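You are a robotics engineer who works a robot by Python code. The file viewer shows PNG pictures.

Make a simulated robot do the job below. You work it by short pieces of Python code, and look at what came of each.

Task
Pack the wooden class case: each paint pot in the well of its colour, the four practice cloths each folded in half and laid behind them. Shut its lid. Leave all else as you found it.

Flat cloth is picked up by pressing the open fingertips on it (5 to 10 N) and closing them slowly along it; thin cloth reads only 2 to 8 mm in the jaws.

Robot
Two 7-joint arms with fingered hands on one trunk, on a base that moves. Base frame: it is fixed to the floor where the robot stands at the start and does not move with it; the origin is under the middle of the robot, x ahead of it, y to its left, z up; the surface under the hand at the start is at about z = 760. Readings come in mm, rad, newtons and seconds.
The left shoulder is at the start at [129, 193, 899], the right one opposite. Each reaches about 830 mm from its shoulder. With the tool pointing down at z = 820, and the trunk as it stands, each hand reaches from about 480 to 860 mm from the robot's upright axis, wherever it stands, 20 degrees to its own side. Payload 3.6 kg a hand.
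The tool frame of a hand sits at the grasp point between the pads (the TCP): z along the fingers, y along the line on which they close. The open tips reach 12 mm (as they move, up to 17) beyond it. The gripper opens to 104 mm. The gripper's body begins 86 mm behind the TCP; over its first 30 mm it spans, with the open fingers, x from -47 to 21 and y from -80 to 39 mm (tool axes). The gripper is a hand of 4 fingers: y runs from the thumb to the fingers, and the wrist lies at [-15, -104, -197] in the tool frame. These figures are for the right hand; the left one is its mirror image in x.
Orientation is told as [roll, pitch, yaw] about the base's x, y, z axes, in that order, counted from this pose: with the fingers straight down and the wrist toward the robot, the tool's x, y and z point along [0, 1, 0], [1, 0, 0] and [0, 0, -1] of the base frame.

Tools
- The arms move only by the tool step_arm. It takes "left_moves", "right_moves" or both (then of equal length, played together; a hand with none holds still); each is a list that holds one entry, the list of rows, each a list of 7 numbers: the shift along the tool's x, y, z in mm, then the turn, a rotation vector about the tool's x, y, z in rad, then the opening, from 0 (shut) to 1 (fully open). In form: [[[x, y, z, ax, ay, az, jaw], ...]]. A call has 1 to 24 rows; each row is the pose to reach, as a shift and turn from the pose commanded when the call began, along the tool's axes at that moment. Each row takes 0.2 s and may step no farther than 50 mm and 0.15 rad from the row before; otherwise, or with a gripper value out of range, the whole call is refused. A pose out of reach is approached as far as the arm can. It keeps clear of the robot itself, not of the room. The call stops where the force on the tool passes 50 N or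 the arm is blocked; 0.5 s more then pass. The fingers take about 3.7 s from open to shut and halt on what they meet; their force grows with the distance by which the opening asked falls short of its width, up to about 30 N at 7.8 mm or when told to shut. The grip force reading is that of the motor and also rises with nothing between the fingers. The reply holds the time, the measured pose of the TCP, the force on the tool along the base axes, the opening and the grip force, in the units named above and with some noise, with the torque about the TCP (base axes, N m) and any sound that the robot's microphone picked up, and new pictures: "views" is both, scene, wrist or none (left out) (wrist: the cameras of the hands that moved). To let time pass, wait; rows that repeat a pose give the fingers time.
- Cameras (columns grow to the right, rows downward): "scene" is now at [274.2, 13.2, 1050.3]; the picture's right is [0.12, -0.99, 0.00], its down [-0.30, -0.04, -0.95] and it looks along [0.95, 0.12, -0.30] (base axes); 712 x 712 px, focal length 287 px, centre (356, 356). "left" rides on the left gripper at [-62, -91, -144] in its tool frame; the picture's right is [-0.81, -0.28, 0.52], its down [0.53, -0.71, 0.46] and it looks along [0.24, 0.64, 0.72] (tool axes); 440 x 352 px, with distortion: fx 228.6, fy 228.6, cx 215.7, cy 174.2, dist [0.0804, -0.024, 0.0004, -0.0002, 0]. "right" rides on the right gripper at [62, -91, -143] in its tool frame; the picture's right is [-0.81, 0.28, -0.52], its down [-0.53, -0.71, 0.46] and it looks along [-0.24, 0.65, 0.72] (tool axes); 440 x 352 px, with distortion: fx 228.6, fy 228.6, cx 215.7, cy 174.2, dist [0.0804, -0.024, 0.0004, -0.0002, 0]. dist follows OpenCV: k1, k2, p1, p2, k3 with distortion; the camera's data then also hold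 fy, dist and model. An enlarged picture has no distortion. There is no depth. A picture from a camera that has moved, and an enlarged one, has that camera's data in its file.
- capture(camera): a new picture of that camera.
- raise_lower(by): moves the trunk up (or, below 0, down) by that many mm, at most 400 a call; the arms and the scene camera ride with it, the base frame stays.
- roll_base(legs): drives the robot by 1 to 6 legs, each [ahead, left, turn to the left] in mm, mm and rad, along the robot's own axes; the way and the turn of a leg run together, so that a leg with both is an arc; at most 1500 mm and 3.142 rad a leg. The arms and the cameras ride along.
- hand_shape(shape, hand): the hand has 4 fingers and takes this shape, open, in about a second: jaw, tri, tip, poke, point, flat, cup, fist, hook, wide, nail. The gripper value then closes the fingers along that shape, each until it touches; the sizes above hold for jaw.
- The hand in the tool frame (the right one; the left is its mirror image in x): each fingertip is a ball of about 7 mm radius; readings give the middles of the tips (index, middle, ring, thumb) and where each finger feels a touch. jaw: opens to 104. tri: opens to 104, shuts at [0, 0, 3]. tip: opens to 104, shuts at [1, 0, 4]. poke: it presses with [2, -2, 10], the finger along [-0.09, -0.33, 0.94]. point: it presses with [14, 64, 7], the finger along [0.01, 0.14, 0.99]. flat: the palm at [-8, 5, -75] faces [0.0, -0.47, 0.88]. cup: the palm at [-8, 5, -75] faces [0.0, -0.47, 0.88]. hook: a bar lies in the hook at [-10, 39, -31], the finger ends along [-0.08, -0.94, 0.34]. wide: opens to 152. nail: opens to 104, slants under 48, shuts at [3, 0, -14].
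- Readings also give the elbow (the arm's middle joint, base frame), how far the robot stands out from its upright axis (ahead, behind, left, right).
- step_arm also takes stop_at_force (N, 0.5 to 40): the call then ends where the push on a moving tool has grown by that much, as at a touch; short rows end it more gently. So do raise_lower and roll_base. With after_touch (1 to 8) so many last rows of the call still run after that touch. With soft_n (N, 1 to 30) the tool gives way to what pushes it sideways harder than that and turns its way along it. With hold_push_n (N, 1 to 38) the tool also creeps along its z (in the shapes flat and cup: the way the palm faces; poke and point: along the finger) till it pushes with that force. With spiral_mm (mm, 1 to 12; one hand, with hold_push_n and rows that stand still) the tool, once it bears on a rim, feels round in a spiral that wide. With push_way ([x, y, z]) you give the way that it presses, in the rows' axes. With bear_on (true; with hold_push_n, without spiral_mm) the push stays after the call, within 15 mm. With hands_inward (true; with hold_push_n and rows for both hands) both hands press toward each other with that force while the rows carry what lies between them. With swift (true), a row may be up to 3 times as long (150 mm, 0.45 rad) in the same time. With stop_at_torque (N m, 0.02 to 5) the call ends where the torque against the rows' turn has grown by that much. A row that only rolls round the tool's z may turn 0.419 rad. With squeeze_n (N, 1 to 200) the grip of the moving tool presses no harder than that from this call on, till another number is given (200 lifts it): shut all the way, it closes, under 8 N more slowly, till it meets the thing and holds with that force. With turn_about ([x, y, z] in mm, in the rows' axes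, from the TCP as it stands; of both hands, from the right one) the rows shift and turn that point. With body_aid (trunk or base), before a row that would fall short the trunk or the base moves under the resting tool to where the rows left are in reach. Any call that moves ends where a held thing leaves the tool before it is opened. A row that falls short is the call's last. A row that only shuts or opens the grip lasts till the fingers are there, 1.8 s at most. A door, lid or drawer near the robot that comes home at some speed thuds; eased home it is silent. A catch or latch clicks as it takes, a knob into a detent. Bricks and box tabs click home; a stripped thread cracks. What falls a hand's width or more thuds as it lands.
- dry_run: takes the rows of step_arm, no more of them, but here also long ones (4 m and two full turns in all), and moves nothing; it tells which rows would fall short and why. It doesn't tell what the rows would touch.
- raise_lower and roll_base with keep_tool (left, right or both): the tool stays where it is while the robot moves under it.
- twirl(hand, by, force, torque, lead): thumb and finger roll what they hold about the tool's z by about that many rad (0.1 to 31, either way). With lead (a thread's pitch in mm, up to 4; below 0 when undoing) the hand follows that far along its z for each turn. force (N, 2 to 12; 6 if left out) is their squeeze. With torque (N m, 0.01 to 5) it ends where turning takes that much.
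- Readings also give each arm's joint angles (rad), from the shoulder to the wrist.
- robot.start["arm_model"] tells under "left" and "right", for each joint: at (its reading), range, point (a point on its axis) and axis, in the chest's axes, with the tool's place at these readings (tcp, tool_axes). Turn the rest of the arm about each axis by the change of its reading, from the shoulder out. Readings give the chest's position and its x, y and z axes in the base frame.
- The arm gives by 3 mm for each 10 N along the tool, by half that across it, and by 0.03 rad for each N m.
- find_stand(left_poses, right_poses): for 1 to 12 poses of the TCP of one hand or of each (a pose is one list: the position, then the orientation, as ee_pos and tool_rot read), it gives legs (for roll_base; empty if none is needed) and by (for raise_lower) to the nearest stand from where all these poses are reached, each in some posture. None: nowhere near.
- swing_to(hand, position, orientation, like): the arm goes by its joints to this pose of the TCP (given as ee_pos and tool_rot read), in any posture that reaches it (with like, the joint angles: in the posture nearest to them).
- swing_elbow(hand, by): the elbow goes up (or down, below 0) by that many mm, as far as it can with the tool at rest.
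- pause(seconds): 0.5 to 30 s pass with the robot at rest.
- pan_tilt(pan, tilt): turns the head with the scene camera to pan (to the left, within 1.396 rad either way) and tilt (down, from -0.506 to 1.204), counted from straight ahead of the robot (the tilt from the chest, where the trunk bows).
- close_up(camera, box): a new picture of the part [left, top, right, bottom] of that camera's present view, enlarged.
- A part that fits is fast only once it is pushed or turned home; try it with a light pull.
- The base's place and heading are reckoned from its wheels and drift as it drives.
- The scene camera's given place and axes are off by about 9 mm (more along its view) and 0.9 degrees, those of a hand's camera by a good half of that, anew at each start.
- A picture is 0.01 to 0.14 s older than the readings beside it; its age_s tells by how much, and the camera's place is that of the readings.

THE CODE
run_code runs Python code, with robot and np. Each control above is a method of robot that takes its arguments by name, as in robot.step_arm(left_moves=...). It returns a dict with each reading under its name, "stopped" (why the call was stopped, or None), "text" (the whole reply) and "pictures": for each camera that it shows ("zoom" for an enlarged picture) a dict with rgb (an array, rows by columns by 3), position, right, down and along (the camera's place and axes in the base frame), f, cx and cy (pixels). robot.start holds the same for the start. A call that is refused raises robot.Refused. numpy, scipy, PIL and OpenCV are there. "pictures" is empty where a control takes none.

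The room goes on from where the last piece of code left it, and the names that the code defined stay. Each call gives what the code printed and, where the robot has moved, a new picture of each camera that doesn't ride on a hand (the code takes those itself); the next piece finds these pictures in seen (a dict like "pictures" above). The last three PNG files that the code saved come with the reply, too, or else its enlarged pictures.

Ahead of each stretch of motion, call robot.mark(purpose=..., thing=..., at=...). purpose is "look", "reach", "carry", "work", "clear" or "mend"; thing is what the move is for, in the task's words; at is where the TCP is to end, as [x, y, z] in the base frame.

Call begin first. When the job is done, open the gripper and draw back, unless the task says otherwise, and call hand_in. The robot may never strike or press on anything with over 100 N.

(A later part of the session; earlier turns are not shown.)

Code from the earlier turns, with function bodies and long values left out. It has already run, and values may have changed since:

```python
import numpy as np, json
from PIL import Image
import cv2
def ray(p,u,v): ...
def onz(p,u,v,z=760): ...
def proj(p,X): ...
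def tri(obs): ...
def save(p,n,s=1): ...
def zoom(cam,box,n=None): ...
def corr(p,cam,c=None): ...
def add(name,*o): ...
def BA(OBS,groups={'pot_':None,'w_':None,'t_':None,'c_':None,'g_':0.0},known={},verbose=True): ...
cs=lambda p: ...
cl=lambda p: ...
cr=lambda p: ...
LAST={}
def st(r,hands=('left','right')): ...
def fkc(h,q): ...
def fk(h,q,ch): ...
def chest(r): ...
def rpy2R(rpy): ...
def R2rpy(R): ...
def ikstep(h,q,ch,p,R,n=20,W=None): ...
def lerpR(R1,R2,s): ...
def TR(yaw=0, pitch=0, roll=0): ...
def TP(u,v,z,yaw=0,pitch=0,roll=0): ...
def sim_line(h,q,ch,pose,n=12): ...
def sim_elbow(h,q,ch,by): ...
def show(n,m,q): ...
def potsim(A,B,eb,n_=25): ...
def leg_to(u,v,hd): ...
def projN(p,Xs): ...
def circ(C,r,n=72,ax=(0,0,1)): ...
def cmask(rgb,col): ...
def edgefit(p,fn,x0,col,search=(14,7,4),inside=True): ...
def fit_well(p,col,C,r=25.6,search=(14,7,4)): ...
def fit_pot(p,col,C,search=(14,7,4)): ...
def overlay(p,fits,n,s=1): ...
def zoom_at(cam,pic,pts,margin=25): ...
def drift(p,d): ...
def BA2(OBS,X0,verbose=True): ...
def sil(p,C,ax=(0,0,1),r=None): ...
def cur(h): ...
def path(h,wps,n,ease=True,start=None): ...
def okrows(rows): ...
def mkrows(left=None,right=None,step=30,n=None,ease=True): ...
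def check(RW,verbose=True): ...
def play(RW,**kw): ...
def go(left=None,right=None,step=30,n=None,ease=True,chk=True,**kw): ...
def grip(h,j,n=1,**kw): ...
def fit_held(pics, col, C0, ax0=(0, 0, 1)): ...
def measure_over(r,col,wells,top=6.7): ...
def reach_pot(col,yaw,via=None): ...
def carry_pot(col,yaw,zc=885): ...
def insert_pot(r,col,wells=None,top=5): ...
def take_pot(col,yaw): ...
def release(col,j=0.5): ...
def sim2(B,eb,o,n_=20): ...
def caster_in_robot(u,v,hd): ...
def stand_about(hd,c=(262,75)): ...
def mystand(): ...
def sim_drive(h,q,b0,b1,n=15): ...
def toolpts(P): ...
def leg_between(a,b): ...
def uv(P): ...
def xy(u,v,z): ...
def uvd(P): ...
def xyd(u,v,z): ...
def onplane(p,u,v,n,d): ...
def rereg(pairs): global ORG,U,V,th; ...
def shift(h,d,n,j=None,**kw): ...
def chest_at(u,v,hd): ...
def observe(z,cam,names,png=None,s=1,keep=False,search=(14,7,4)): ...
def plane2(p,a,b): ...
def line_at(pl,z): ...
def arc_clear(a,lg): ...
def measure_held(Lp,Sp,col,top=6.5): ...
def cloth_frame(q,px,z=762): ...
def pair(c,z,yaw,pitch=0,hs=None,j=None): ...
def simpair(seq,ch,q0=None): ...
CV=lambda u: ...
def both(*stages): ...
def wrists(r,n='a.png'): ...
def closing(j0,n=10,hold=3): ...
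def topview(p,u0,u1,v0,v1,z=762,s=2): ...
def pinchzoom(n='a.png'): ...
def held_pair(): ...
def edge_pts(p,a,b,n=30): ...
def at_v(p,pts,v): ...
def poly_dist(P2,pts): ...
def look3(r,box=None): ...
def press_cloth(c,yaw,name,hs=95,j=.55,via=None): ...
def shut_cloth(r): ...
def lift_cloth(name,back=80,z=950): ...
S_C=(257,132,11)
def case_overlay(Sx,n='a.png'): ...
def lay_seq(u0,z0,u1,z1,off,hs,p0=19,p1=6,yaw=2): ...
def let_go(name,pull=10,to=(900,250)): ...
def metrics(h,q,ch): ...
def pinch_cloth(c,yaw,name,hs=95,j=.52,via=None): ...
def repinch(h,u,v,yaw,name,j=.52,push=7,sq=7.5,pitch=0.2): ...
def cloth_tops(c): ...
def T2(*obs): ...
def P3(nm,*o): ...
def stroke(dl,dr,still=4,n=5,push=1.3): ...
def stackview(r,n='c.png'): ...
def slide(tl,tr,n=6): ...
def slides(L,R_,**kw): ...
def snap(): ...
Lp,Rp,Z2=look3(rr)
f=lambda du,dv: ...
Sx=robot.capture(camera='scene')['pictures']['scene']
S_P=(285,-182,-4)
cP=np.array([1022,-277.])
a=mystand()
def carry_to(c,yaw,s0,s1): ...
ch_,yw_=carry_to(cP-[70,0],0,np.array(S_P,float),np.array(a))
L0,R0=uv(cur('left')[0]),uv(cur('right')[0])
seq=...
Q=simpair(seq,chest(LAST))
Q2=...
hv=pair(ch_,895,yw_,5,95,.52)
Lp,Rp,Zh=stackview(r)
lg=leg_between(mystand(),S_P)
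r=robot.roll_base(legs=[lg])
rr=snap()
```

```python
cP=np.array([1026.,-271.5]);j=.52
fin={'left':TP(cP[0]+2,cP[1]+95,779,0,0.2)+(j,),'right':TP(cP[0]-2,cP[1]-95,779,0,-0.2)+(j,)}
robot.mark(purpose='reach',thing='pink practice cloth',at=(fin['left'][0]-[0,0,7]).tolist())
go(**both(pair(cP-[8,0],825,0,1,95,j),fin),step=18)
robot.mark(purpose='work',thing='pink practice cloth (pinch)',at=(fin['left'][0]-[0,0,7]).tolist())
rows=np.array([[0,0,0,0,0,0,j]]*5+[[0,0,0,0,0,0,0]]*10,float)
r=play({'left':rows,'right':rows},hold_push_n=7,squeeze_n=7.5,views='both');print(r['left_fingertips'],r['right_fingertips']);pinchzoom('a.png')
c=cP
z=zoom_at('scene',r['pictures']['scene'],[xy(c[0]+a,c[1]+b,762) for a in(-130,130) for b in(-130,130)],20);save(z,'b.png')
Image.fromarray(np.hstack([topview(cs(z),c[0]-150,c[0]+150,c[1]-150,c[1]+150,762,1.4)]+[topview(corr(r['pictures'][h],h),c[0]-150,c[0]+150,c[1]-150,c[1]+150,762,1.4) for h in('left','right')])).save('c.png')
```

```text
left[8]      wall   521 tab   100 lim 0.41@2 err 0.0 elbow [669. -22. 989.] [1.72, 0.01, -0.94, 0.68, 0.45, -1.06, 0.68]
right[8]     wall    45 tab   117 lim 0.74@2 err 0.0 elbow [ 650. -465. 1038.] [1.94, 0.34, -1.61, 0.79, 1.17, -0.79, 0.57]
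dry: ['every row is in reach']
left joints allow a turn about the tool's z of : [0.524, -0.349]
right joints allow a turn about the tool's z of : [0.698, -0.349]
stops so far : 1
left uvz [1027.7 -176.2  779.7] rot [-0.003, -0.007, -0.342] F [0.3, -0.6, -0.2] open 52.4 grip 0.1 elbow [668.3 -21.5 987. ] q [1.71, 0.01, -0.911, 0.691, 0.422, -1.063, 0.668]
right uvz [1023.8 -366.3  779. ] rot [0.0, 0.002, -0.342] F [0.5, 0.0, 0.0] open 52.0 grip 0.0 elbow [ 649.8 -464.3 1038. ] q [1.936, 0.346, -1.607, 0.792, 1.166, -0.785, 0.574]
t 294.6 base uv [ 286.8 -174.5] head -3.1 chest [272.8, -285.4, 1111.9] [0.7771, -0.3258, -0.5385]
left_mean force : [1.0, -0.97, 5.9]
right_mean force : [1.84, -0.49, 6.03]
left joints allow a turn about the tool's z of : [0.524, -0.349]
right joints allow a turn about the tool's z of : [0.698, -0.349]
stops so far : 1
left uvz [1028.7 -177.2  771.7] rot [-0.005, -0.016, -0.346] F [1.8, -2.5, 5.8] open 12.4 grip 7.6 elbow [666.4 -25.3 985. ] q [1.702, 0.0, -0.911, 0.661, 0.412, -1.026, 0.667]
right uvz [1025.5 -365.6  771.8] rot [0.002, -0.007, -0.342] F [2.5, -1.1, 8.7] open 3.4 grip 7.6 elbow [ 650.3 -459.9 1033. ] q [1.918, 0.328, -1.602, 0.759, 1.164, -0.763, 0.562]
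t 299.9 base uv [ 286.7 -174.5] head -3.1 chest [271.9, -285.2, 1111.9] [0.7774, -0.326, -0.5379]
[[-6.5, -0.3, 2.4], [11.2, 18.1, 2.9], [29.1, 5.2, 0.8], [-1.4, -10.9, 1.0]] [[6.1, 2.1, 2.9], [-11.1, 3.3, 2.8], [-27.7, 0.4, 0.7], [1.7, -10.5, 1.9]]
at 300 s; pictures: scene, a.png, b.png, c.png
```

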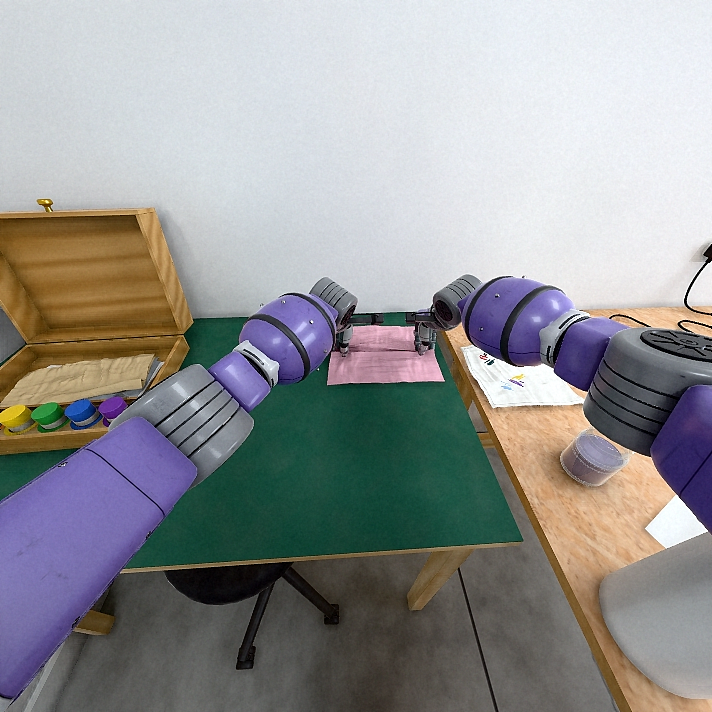

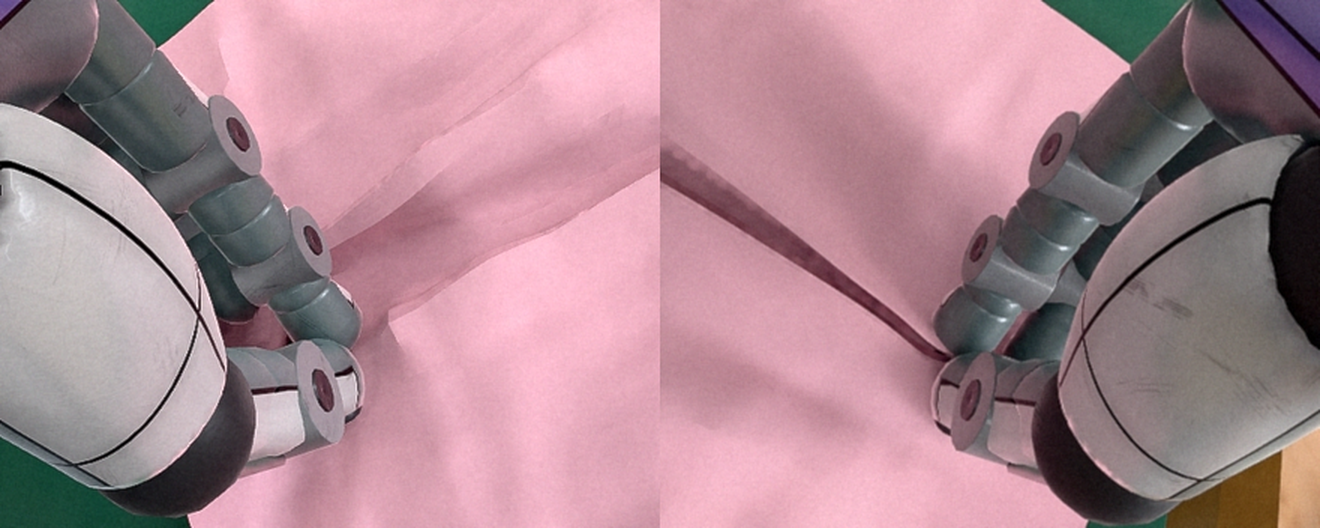

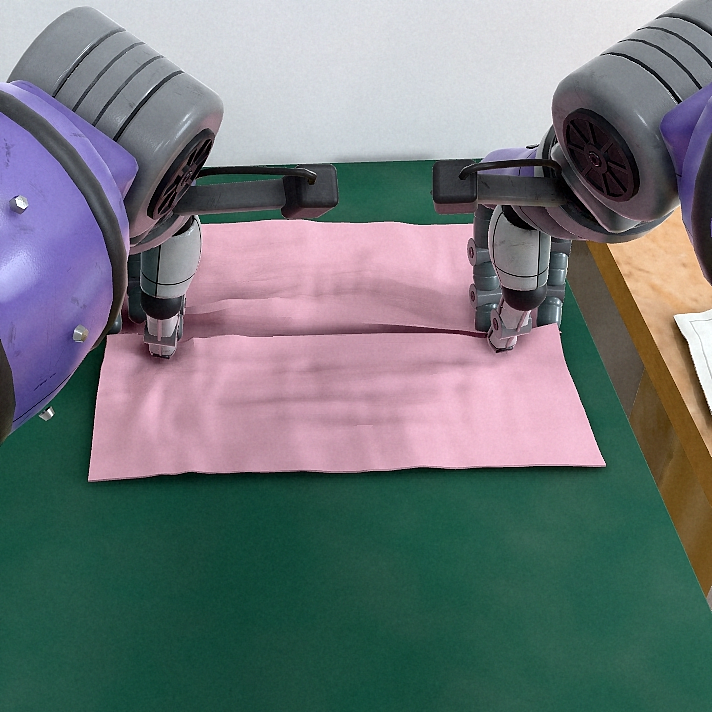

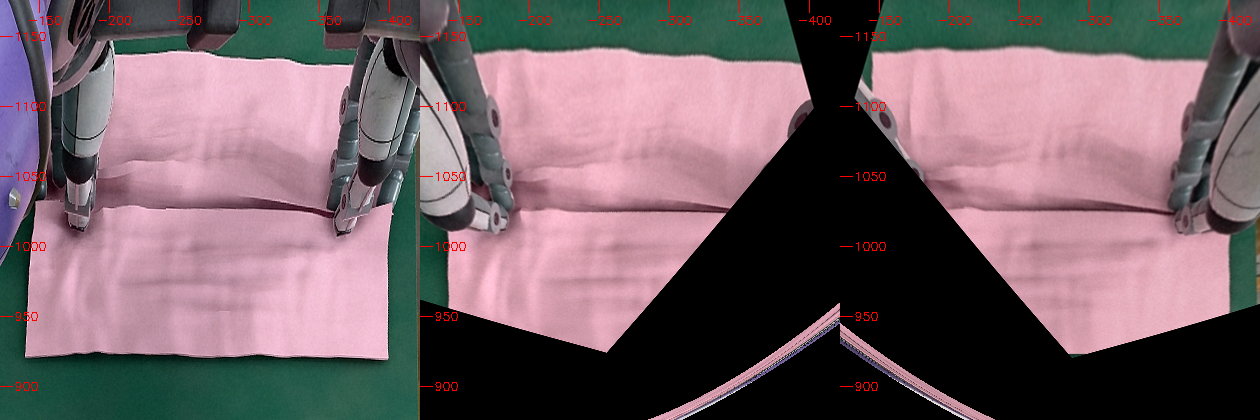

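```python
Sx=r['pictures']['scene'];P=proj(cs(Sx),xy(1028,-180,775));print(P)
z1=zoom('scene',[P[0]-59,P[1]-65,P[0]+60,P[1]+54]);Image.fromarray(z1['rgb'][230:520,200:560]).resize((1080,870),Image.BICUBIC).save('a.png')
zl=zoom('left',[185,185,265,249]);zr=zoom('right',[0,20,120,116])
Image.fromarray(np.hstack([cv2.resize(a['rgb'],None,fx=1.5,fy=1.5,interpolation=cv2.INTER_CUBIC) for a in(zl,zr)])).save('b.png')
print([l for l in r['text'].split('\n') if 'touch' in l])
```

```text
[344.7 348.4]
[]
at 300 s; pictures: a.png, b.png
```

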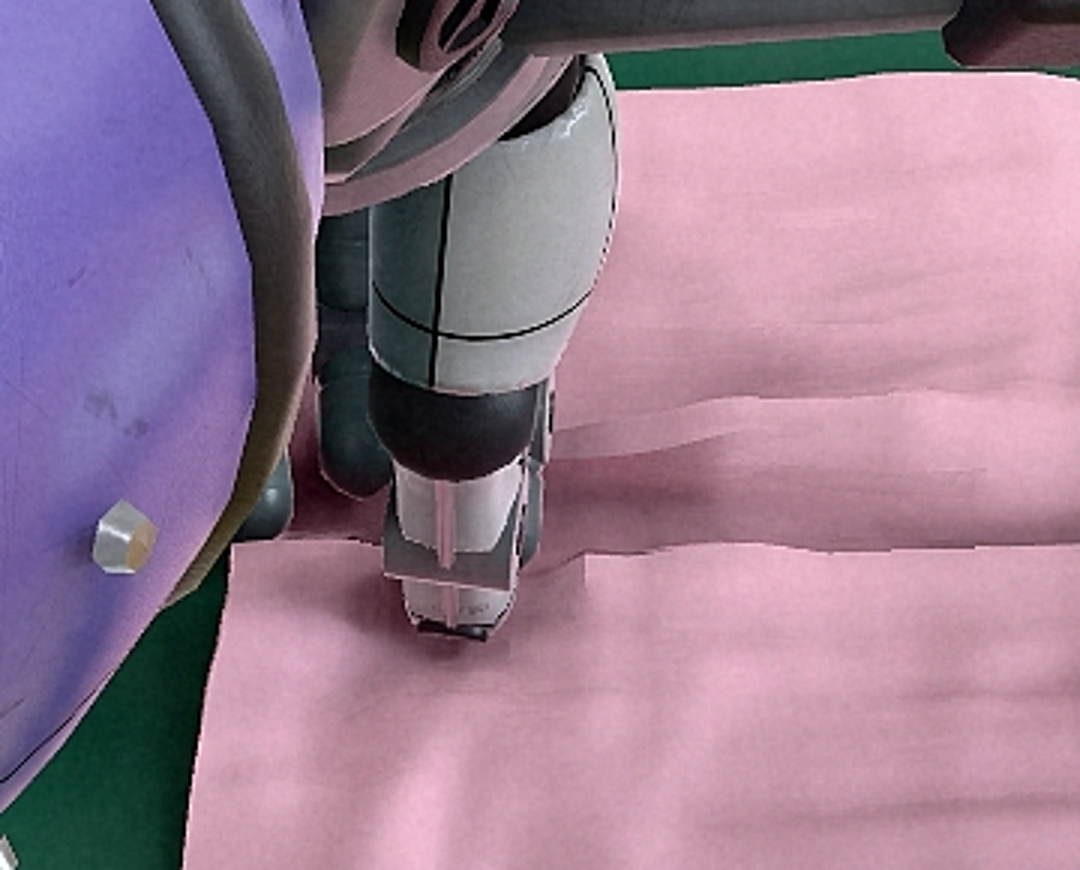

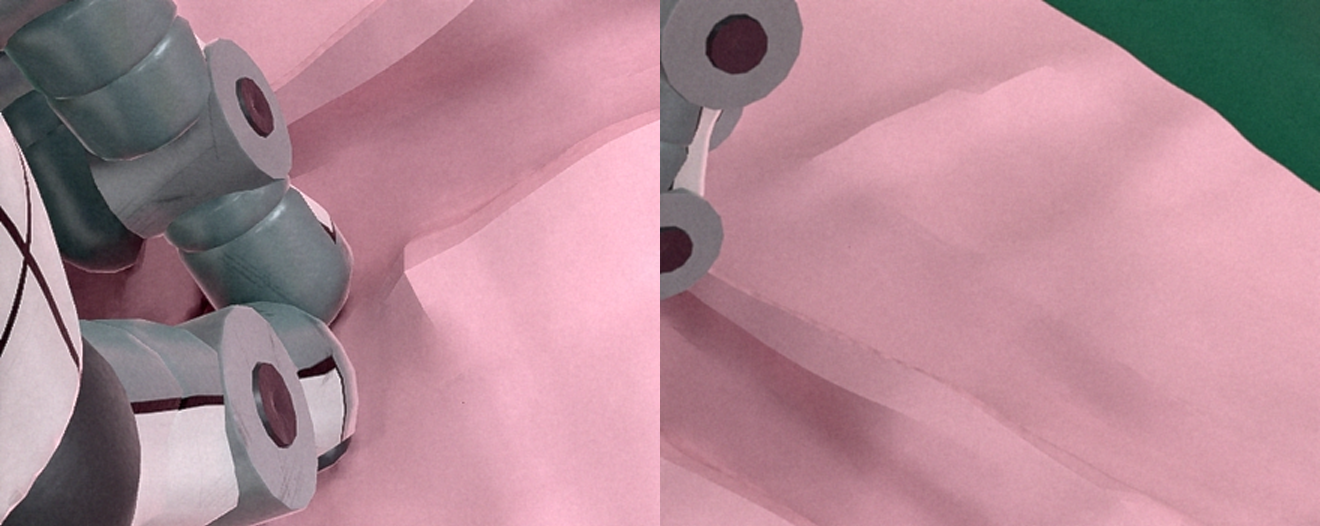

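```python
r=repinch('left',1031,-177,0,'pink',j=.54)
rr=snap()
z=zoom_at('scene',rr['pictures']['scene'],[xy(c[0]+a,c[1]+b,762) for a in(-130,130) for b in(-130,130)],20);save(z,'b.png')
Image.fromarray(np.hstack([topview(cs(z),c[0]-150,c[0]+150,c[1]-150,c[1]+150,762,1.4)]+[topview(corr(rr['pictures'][h],h),c[0]-150,c[0]+150,c[1]-150,c[1]+150,762,1.4) for h in('left','right')])).save('c.png')
```

```text
left joints allow a turn about the tool's z of : [0.524, -0.349]
stops so far : 1
left uvz [1029.8 -175.3  774.3] rot [0.004, 0.01, -0.34] F [0.5, -0.4, 1.3] open 57.6 grip 0.0 elbow [669.1 -32.8 994. ] q [1.733, -0.026, -0.901, 0.59, 0.431, -1.03, 0.635]
t 302.7 base uv [ 286.8 -174.5] head -3.1 chest [272.2, -285.1, 1111.9] [0.7774, -0.3259, -0.538]
left_mean force : [2.53, -0.93, 6.44]
right_mean force : [1.95, -1.29, 8.46]
left joints allow a turn about the tool's z of : [0.524, -0.175]
stops so far : 1
left uvz [1031.5 -176.2  772.8] rot [0.002, -0.002, -0.34] F [3.9, -1.5, 6.6] open 20.6 grip 7.2 elbow [668.5 -34.1 994. ] q [1.73, -0.03, -0.901, 0.585, 0.422, -1.012, 0.641]
t 308.6 base uv [ 286.8 -174.5] head -3.1 chest [272.0, -285.0, 1111.9] [0.7775, -0.326, -0.5378]
[[-6.1, 31.3, 3.1], [10.8, 26.0, 3.1], [27.4, 25.0, -0.3], [-0.7, 6.5, -0.9]] [[7.1, 1.7, 4.2], [-11.2, 2.0, 2.7], [-27.7, 0.4, 0.7], [1.7, -10.5, 1.9]]
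at 309 s; pictures: scene, a.png, b.png, c.png
```

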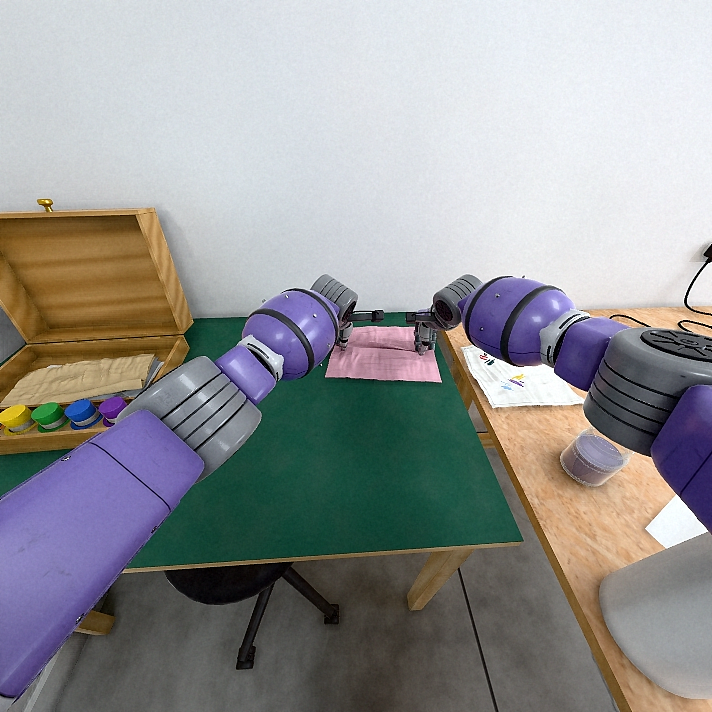

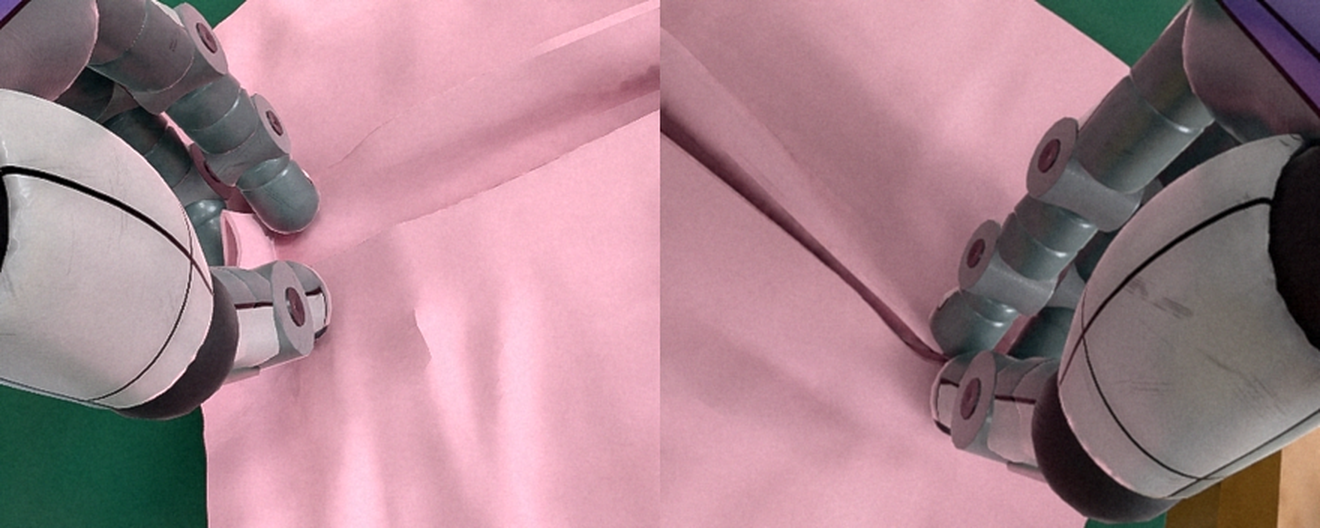

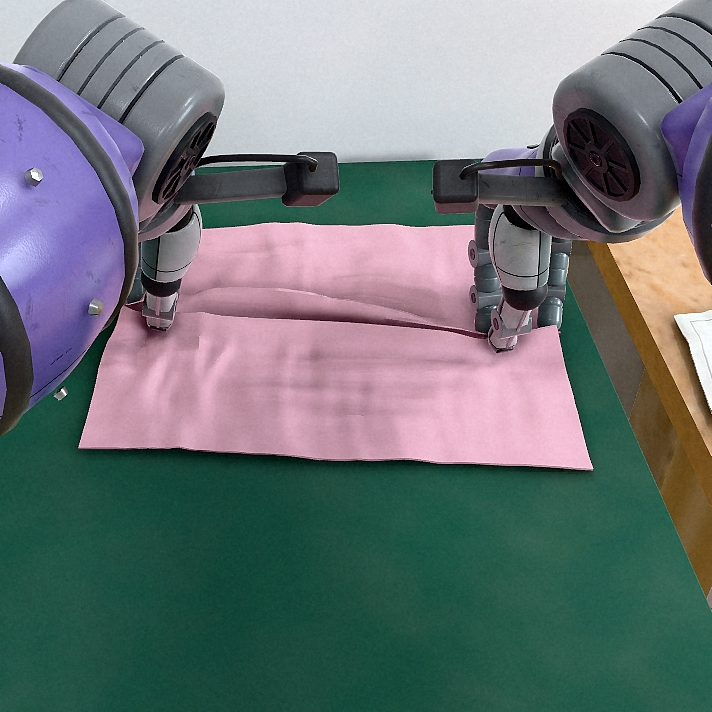

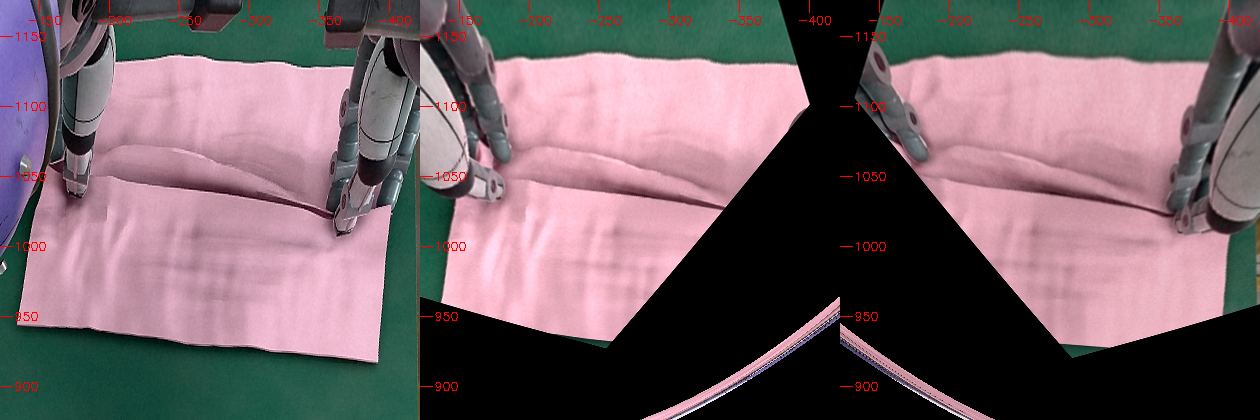

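```python
r=play({'left':np.array([[0,0,0,0,0,0,0]]*7,float)},hold_push_n=3,squeeze_n=12,views='both')
print(r['left_fingertips'],r['right_fingertips']);pinchzoom('a.png')
def pinkview():
    rr=snap();c=cP
    z=zoom_at('scene',rr['pictures']['scene'],[xy(c[0]+a,c[1]+b,762) for a in(-130,130) for b in(-130,130)],20);save(z,'b.png')
    Image.fromarray(np.hstack([topview(cs(z),c[0]-150,c[0]+150,c[1]-150,c[1]+150,762,1.4)]+[topview(corr(rr['pictures'][h],h),c[0]-150,c[0]+150,c[1]-150,c[1]+150,762,1.4) for h in('left','right')])).save('c.png')
pinkview()
```

```text
left_mean force : [1.8, -1.47, 3.87]
right_mean force : [1.68, -1.13, 8.67]
left joints allow a turn about the tool's z of : [0.524, -0.175]
stops so far : 1
left uvz [1030.2 -176.3  772.6] rot [0.003, 0.009, -0.34] F [0.7, -1.4, 3.1] open 10.0 grip 12.1 elbow [668.8 -35.  995. ] q [1.733, -0.033, -0.899, 0.578, 0.428, -1.019, 0.632]
t 310.5 base uv [ 286.8 -174.5] head -3.1 chest [272.0, -285.1, 1111.9] [0.7774, -0.326, -0.5379]
[[-6.0, 22.2, 2.6], [11.7, 23.2, 3.0], [26.2, 21.7, -0.2], [-1.7, 13.1, -2.3]] [[7.1, 1.7, 4.2], [-11.2, 2.0, 2.7], [-27.7, 0.4, 0.7], [1.7, -10.5, 1.9]]
at 311 s; pictures: scene, a.png, b.png, c.png
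```

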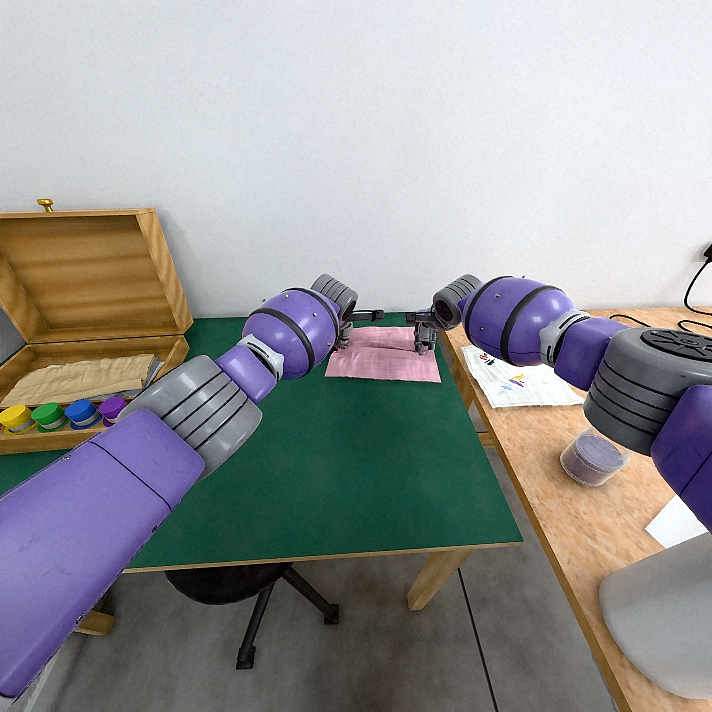

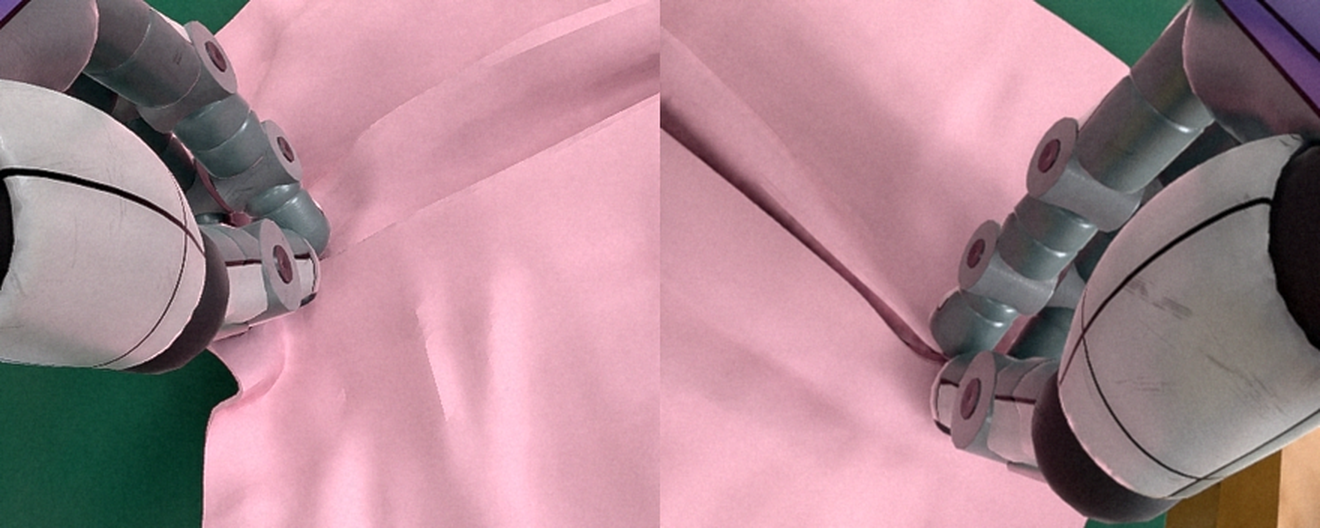

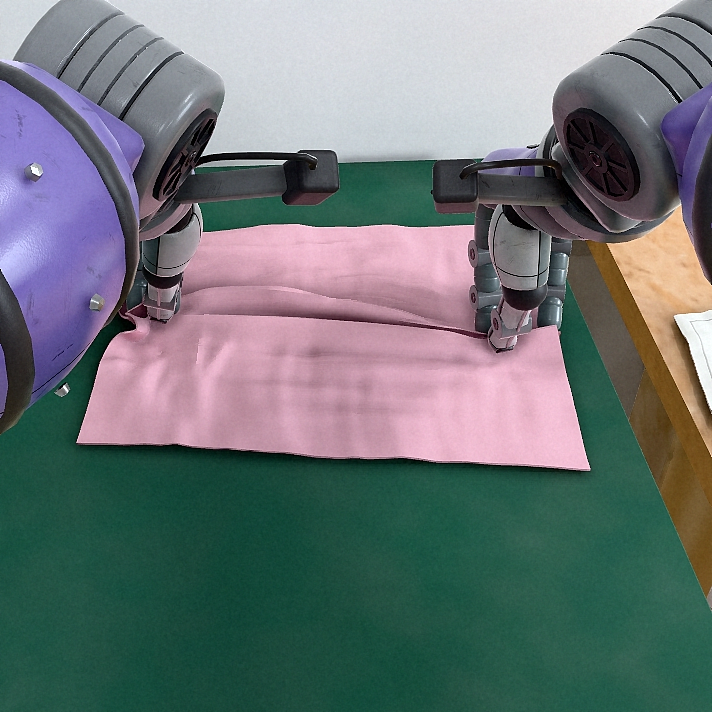

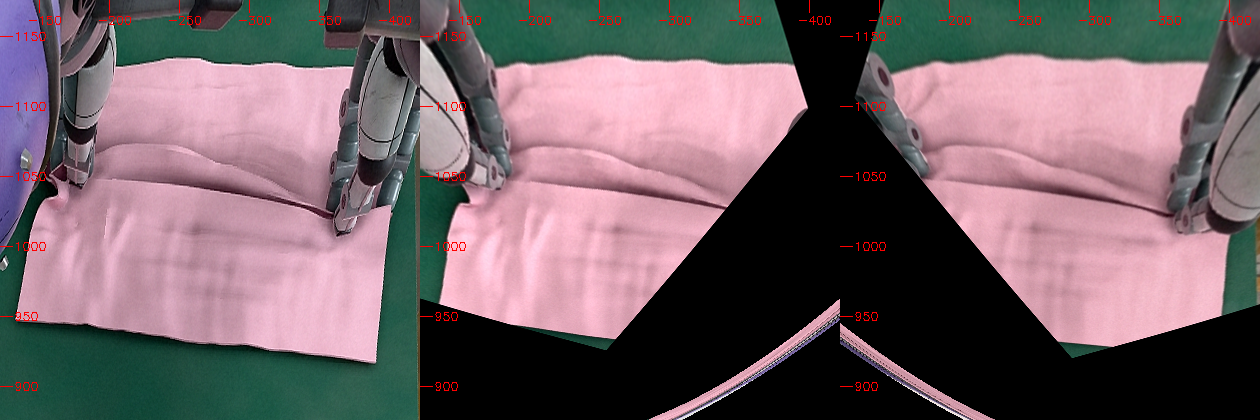

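```python
c,hs=held_pair();print(c,hs)
robot.mark(purpose='work',thing='pink practice cloth (fold)',at=pair(c-[85,0,0],968,0,13,hs)['left'][0].tolist())
r=go(**both(pair(c,795,0,0,hs-1.5,0),pair(c-[2,0,0],825,0,2,hs-2,0)),n=6,squeeze_n=14,views='both')
print(r['left_fingertips'],r['right_fingertips']);pinchzoom('a.png');pinkview()
```

```text
[1027.8 -271.   772.2] 94.73100073365636
left[6]      wall   563 tab   106 lim 0.38@2 err 0.1 elbow [671.  -8. 994.] [1.73, 0.05, -0.9, 0.84, 0.41, -1.18, 0.69]
right[6]     wall    47 tab   115 lim 0.72@4 err 0.1 elbow [ 647. -481. 1060.] [2.0, 0.4, -1.6, 0.91, 1.13, -0.84, 0.64]
dry: ['every row is in reach']
STOPPED: stopped in row 5 (right hand): the held thing left the tool; the commanded pose is now the measured one
left joints allow a turn about the tool's z of : [0.698, -0.524]
right joints allow a turn about the tool's z of : [0.873, -0.524]
stops so far : 1
stopped in row 5 (right hand) : the held thing left the tool; the commanded pose is now the measured one
left uvz [1025.6 -177.5  808.1] rot [0.004, -0.009, -0.34] F [0.3, -0.4, -0.4] open 6.4 grip 13.8 elbow [670.4 -15.4 992. ] q [1.726, 0.028, -0.888, 0.775, 0.412, -1.152, 0.672]
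right uvz [1026.2 -364.4  804.9] rot [-0.007, -0.004, -0.34] F [0.3, 0.1, 0.1] open 0.0 grip 13.9 elbow [ 650.2 -468.4 1050. ] q [1.97, 0.358, -1.583, 0.829, 1.155, -0.838, 0.578]
t 311.9 base uv [ 286.7 -174.5] head -3.1 chest [272.7, -285.4, 1111.8] [0.7771, -0.3258, -0.5385]
[[-6.4, 20.4, 3.3], [11.6, 19.7, 4.0], [26.9, 18.5, 0.2], [-0.6, 13.2, -2.1]] [[6.3, 2.3, 3.7], [-11.1, 1.0, 1.4], [-28.2, 1.2, 0.2], [-1.4, -4.0, 0.8]]
at 312 s; pictures: scene, a.png, b.png, c.png
```

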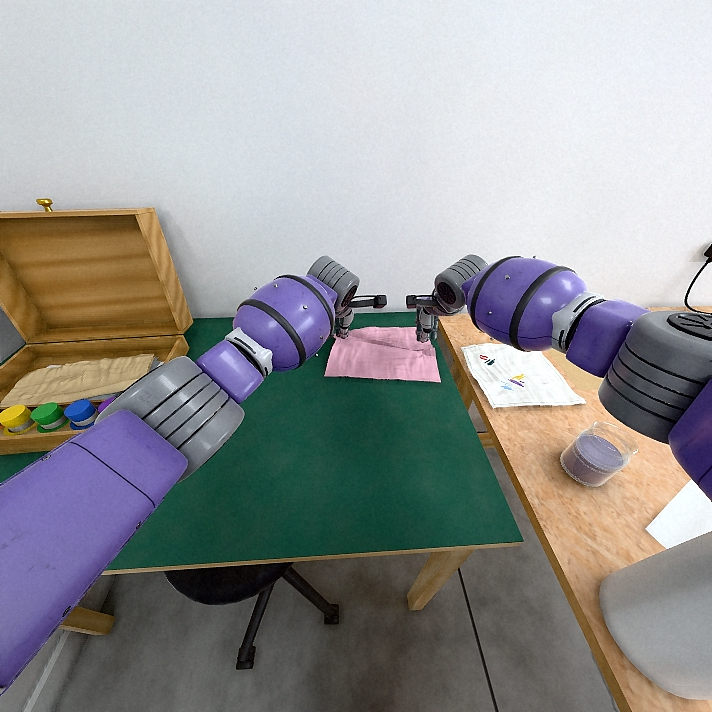

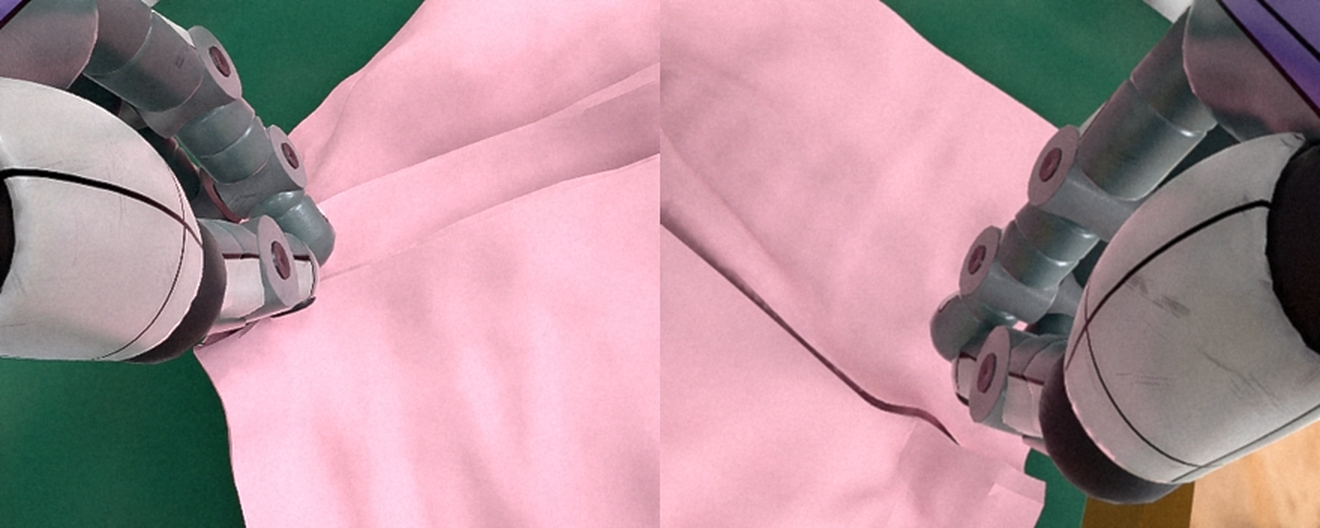

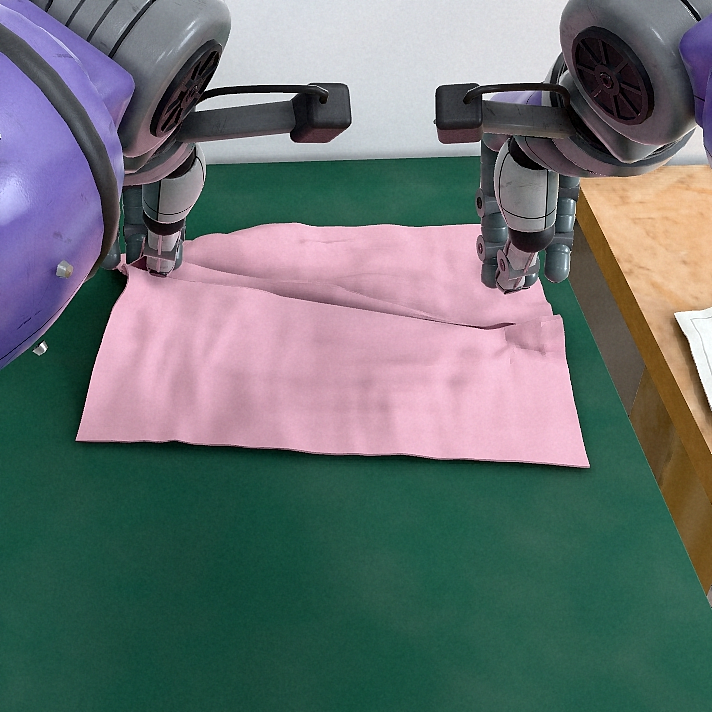

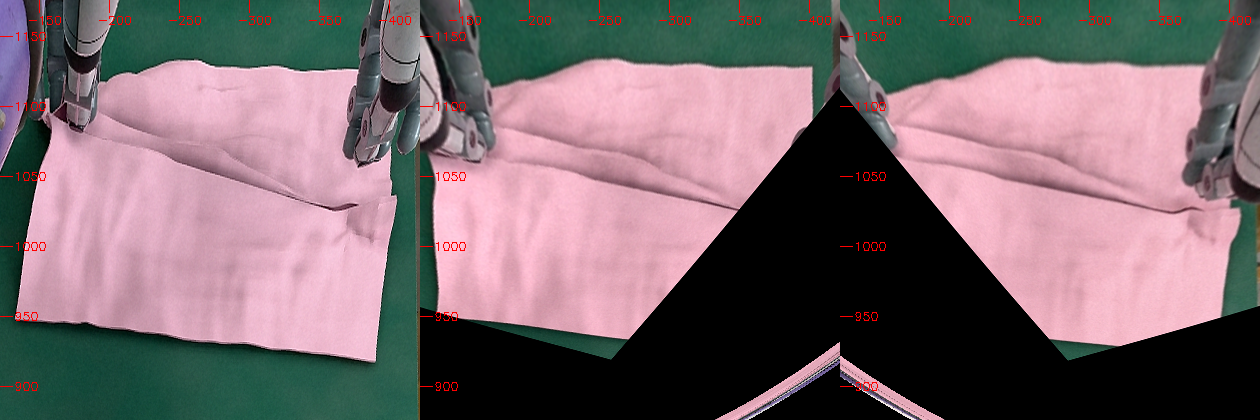

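```python
robot.mark(purpose='mend',thing='pink practice cloth',at=xy(1031,-362,772).tolist())
j=.40
go(right=[(*TP(1029,-363,798,0,0),j),(*TP(1031,-362,781,0,0),j)],n=6,ease=False,chk=False)
r=play({'right':np.array([[0,0,0,0,0,0,j]]*5+[[0,0,0,0,0,0,0]]*9,float)},hold_push_n=6.5,squeeze_n=8,views='both')
print(r['left_fingertips'],r['right_fingertips']);pinchzoom('a.png');pinkview()
```

```text
right joints allow a turn about the tool's z of : [0.698, -0.349]
stops so far : 1
right uvz [1031.1 -362.5  781. ] rot [0.002, -0.003, -0.342] F [0.4, 0.0, 0.1] open 42.2 grip 0.1 elbow [ 653.  -452.6 1036. ] q [1.925, 0.304, -1.566, 0.721, 1.168, -0.785, 0.524]
t 313.7 base uv [ 286.8 -174.5] head -3.1 chest [272.7, -285.5, 1111.8] [0.7771, -0.3258, -0.5385]
left_mean force : [0.37, -0.48, -0.34]
right_mean force : [1.62, -0.6, 5.18]
right joints allow a turn about the tool's z of : [0.698, -0.175]
stops so far : 1
right uvz [1032.6 -361.3  771.9] rot [0.004, -0.009, -0.342] F [2.1, -1.1, 7.5] open 7.8 grip 8.0 elbow [ 653.2 -447.2 1030. ] q [1.904, 0.286, -1.557, 0.682, 1.164, -0.761, 0.508]
t 318.2 base uv [ 286.8 -174.5] head -3.1 chest [272.4, -285.2, 1111.8] [0.7773, -0.3259, -0.5382]
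[[-6.4, 20.4, 3.3], [10.6, 19.0, 2.7], [27.3, 17.9, -0.1], [-0.6, 13.2, -2.1]] [[5.7, 4.1, 2.8], [-11.4, 9.7, 3.2], [-28.8, 2.7, 0.4], [-0.6, -11.2, 1.5]]
at 318 s; pictures: scene, a.png, b.png, c.png
```

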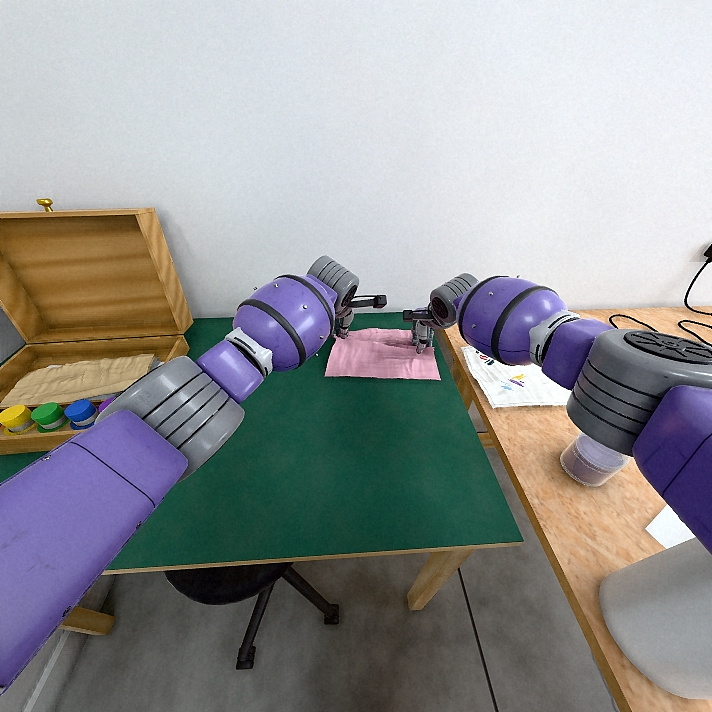

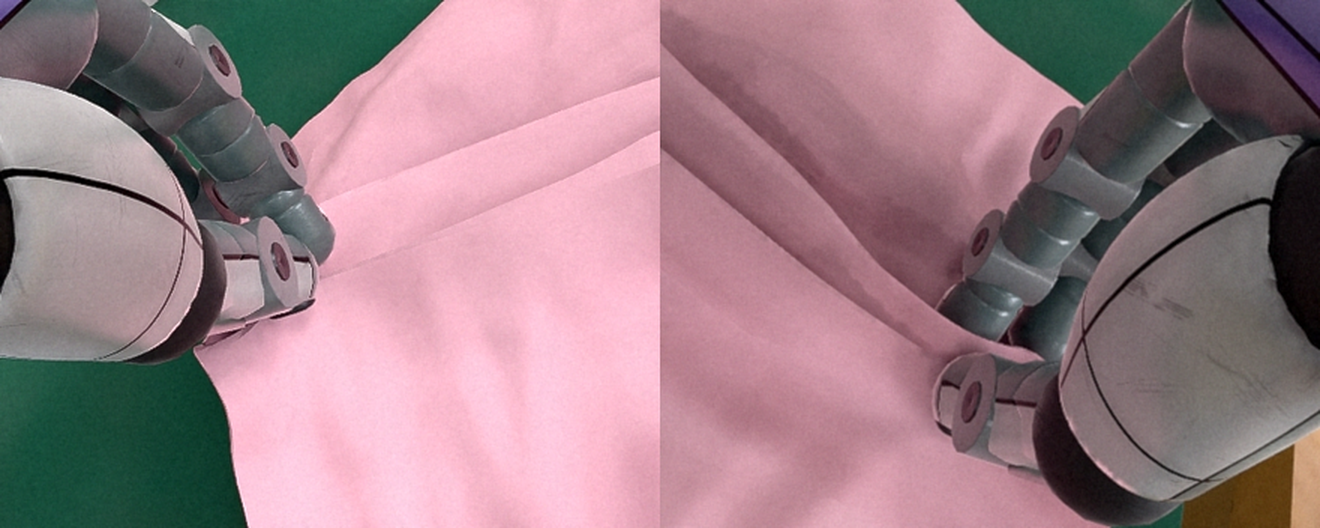

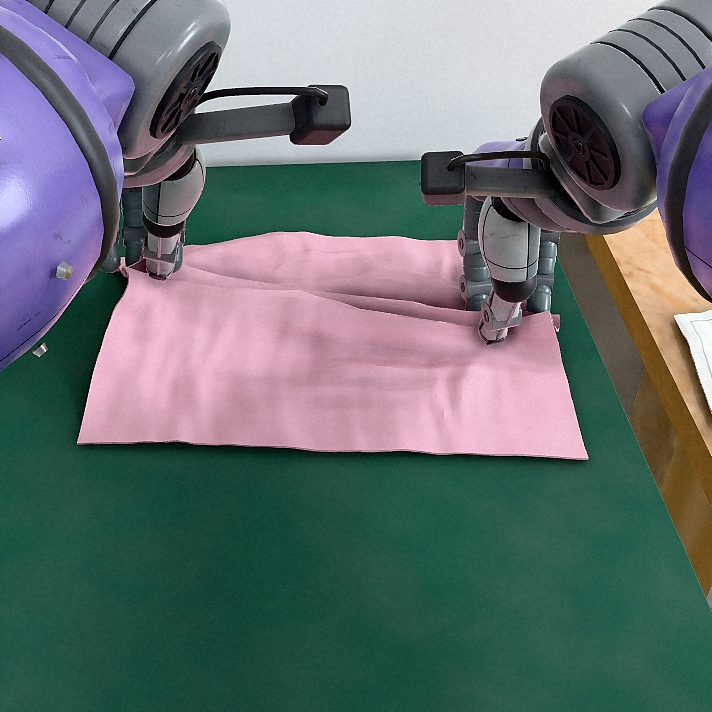

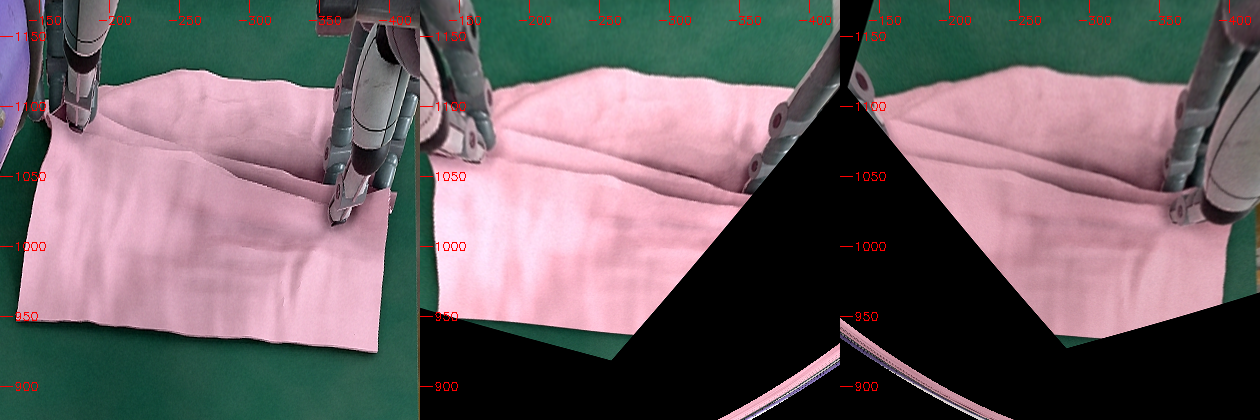

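```python
def poff(h):
    f=np.array(LAST[h+'_fingertips']);return (f[0,1]+f[3,1])/2
def pairP(c,z,yaw,pitch,hs,j=None):
    o=pair(c,z,yaw,pitch,hs,j);return {h:(o[h][0]-poff(h)*o[h][1][:,1],)+tuple(o[h][1:]) for h in o}
def held_P():
    a,b=[uv(cur(h)[0]+poff(h)*cur(h)[1][:,1]) for h in('left','right')];return (a+b)/2,np.linalg.norm((a-b)[:2])/2,a,b
c,hs,a,b=held_P();print(c,hs,a,b,poff('left'),poff('right'));hs=91.5
robot.mark(purpose='work',thing='pink practice cloth (fold)',at=pairP(c-[85,0,0],968,0,13,hs)['left'][0].tolist())
s1={'left':(cur('left')[0]+xyd(-2,0,4),cur('left')[1],0),'right':(cur('right')[0]+xyd(1,0,28),cur('right')[1],0)}
r=go(**both(s1,pairP(c-[7,0,0],865,0,5,hs,0),pairP(c-[34,0,0],920,0,10,hs,0),pairP(c-[85,0,0],965,0,13,hs,0)),n=17,squeeze_n=14,views='both')
print(r['left_fingertips'],r['right_fingertips']);wrists(r,'a.png')
z=zoom_at('scene',r['pictures']['scene'],[xy(950,c[1]+b_,z_) for b_ in(-140,140) for z_ in(830,980)],15);save(z,'b.png')
```

```text
[1035.6 -269.3  790.1] 92.20274437267759 [1042.2 -177.4  808.4] [1029.1 -361.3  771.9] 16.799999999999997 -3.55
left[17]     wall   513 tab   106 lim 0.34@6 err 0.1 elbow [666.  57. 986.] [1.69, 0.26, -0.86, 1.66, 0.33, -1.66, 0.89]
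right[17]    wall    51 tab   116 lim 0.67@4 err 0.1 elbow [ 596. -572. 1116.] [2.19, 0.74, -1.54, 1.64, 0.91, -1.09, 1.01]
dry: ['every row is in reach']
left joints allow a turn about the tool's z of : [2.094, -0.698]
right joints allow a turn about the tool's z of : [1.92, -1.745]
stops so far : 1
left uvz [ 934.5 -178.1  960.6] rot [0.0, -0.227, -0.34] F [0.3, -0.4, -0.3] open 6.4 grip 13.9 elbow [666.4  55.4 985. ] q [1.688, 0.255, -0.86, 1.663, 0.325, -1.665, 0.892]
right uvz [ 954.1 -360.6  962. ] rot [-0.005, -0.211, -0.34] F [0.4, 0.0, -0.2] open 0.0 grip 13.7 elbow [ 598.5 -570.7 1114. ] q [2.185, 0.73, -1.538, 1.628, 0.916, -1.096, 0.997]
t 322.3 base uv [ 286.7 -174.5] head -3.1 chest [272.7, -285.4, 1112.7] [0.7775, -0.3259, -0.5379]
[[-6.4, 20.4, 3.3], [10.6, 19.0, 2.7], [27.3, 17.9, -0.1], [-0.6, 13.2, -2.1]] [[1.8, 2.3, 3.8], [-11.8, 5.1, 2.6], [-28.0, 0.4, 0.2], [-4.0, -9.2, 2.3]]
at 323 s; pictures: scene, a.png, b.png
```

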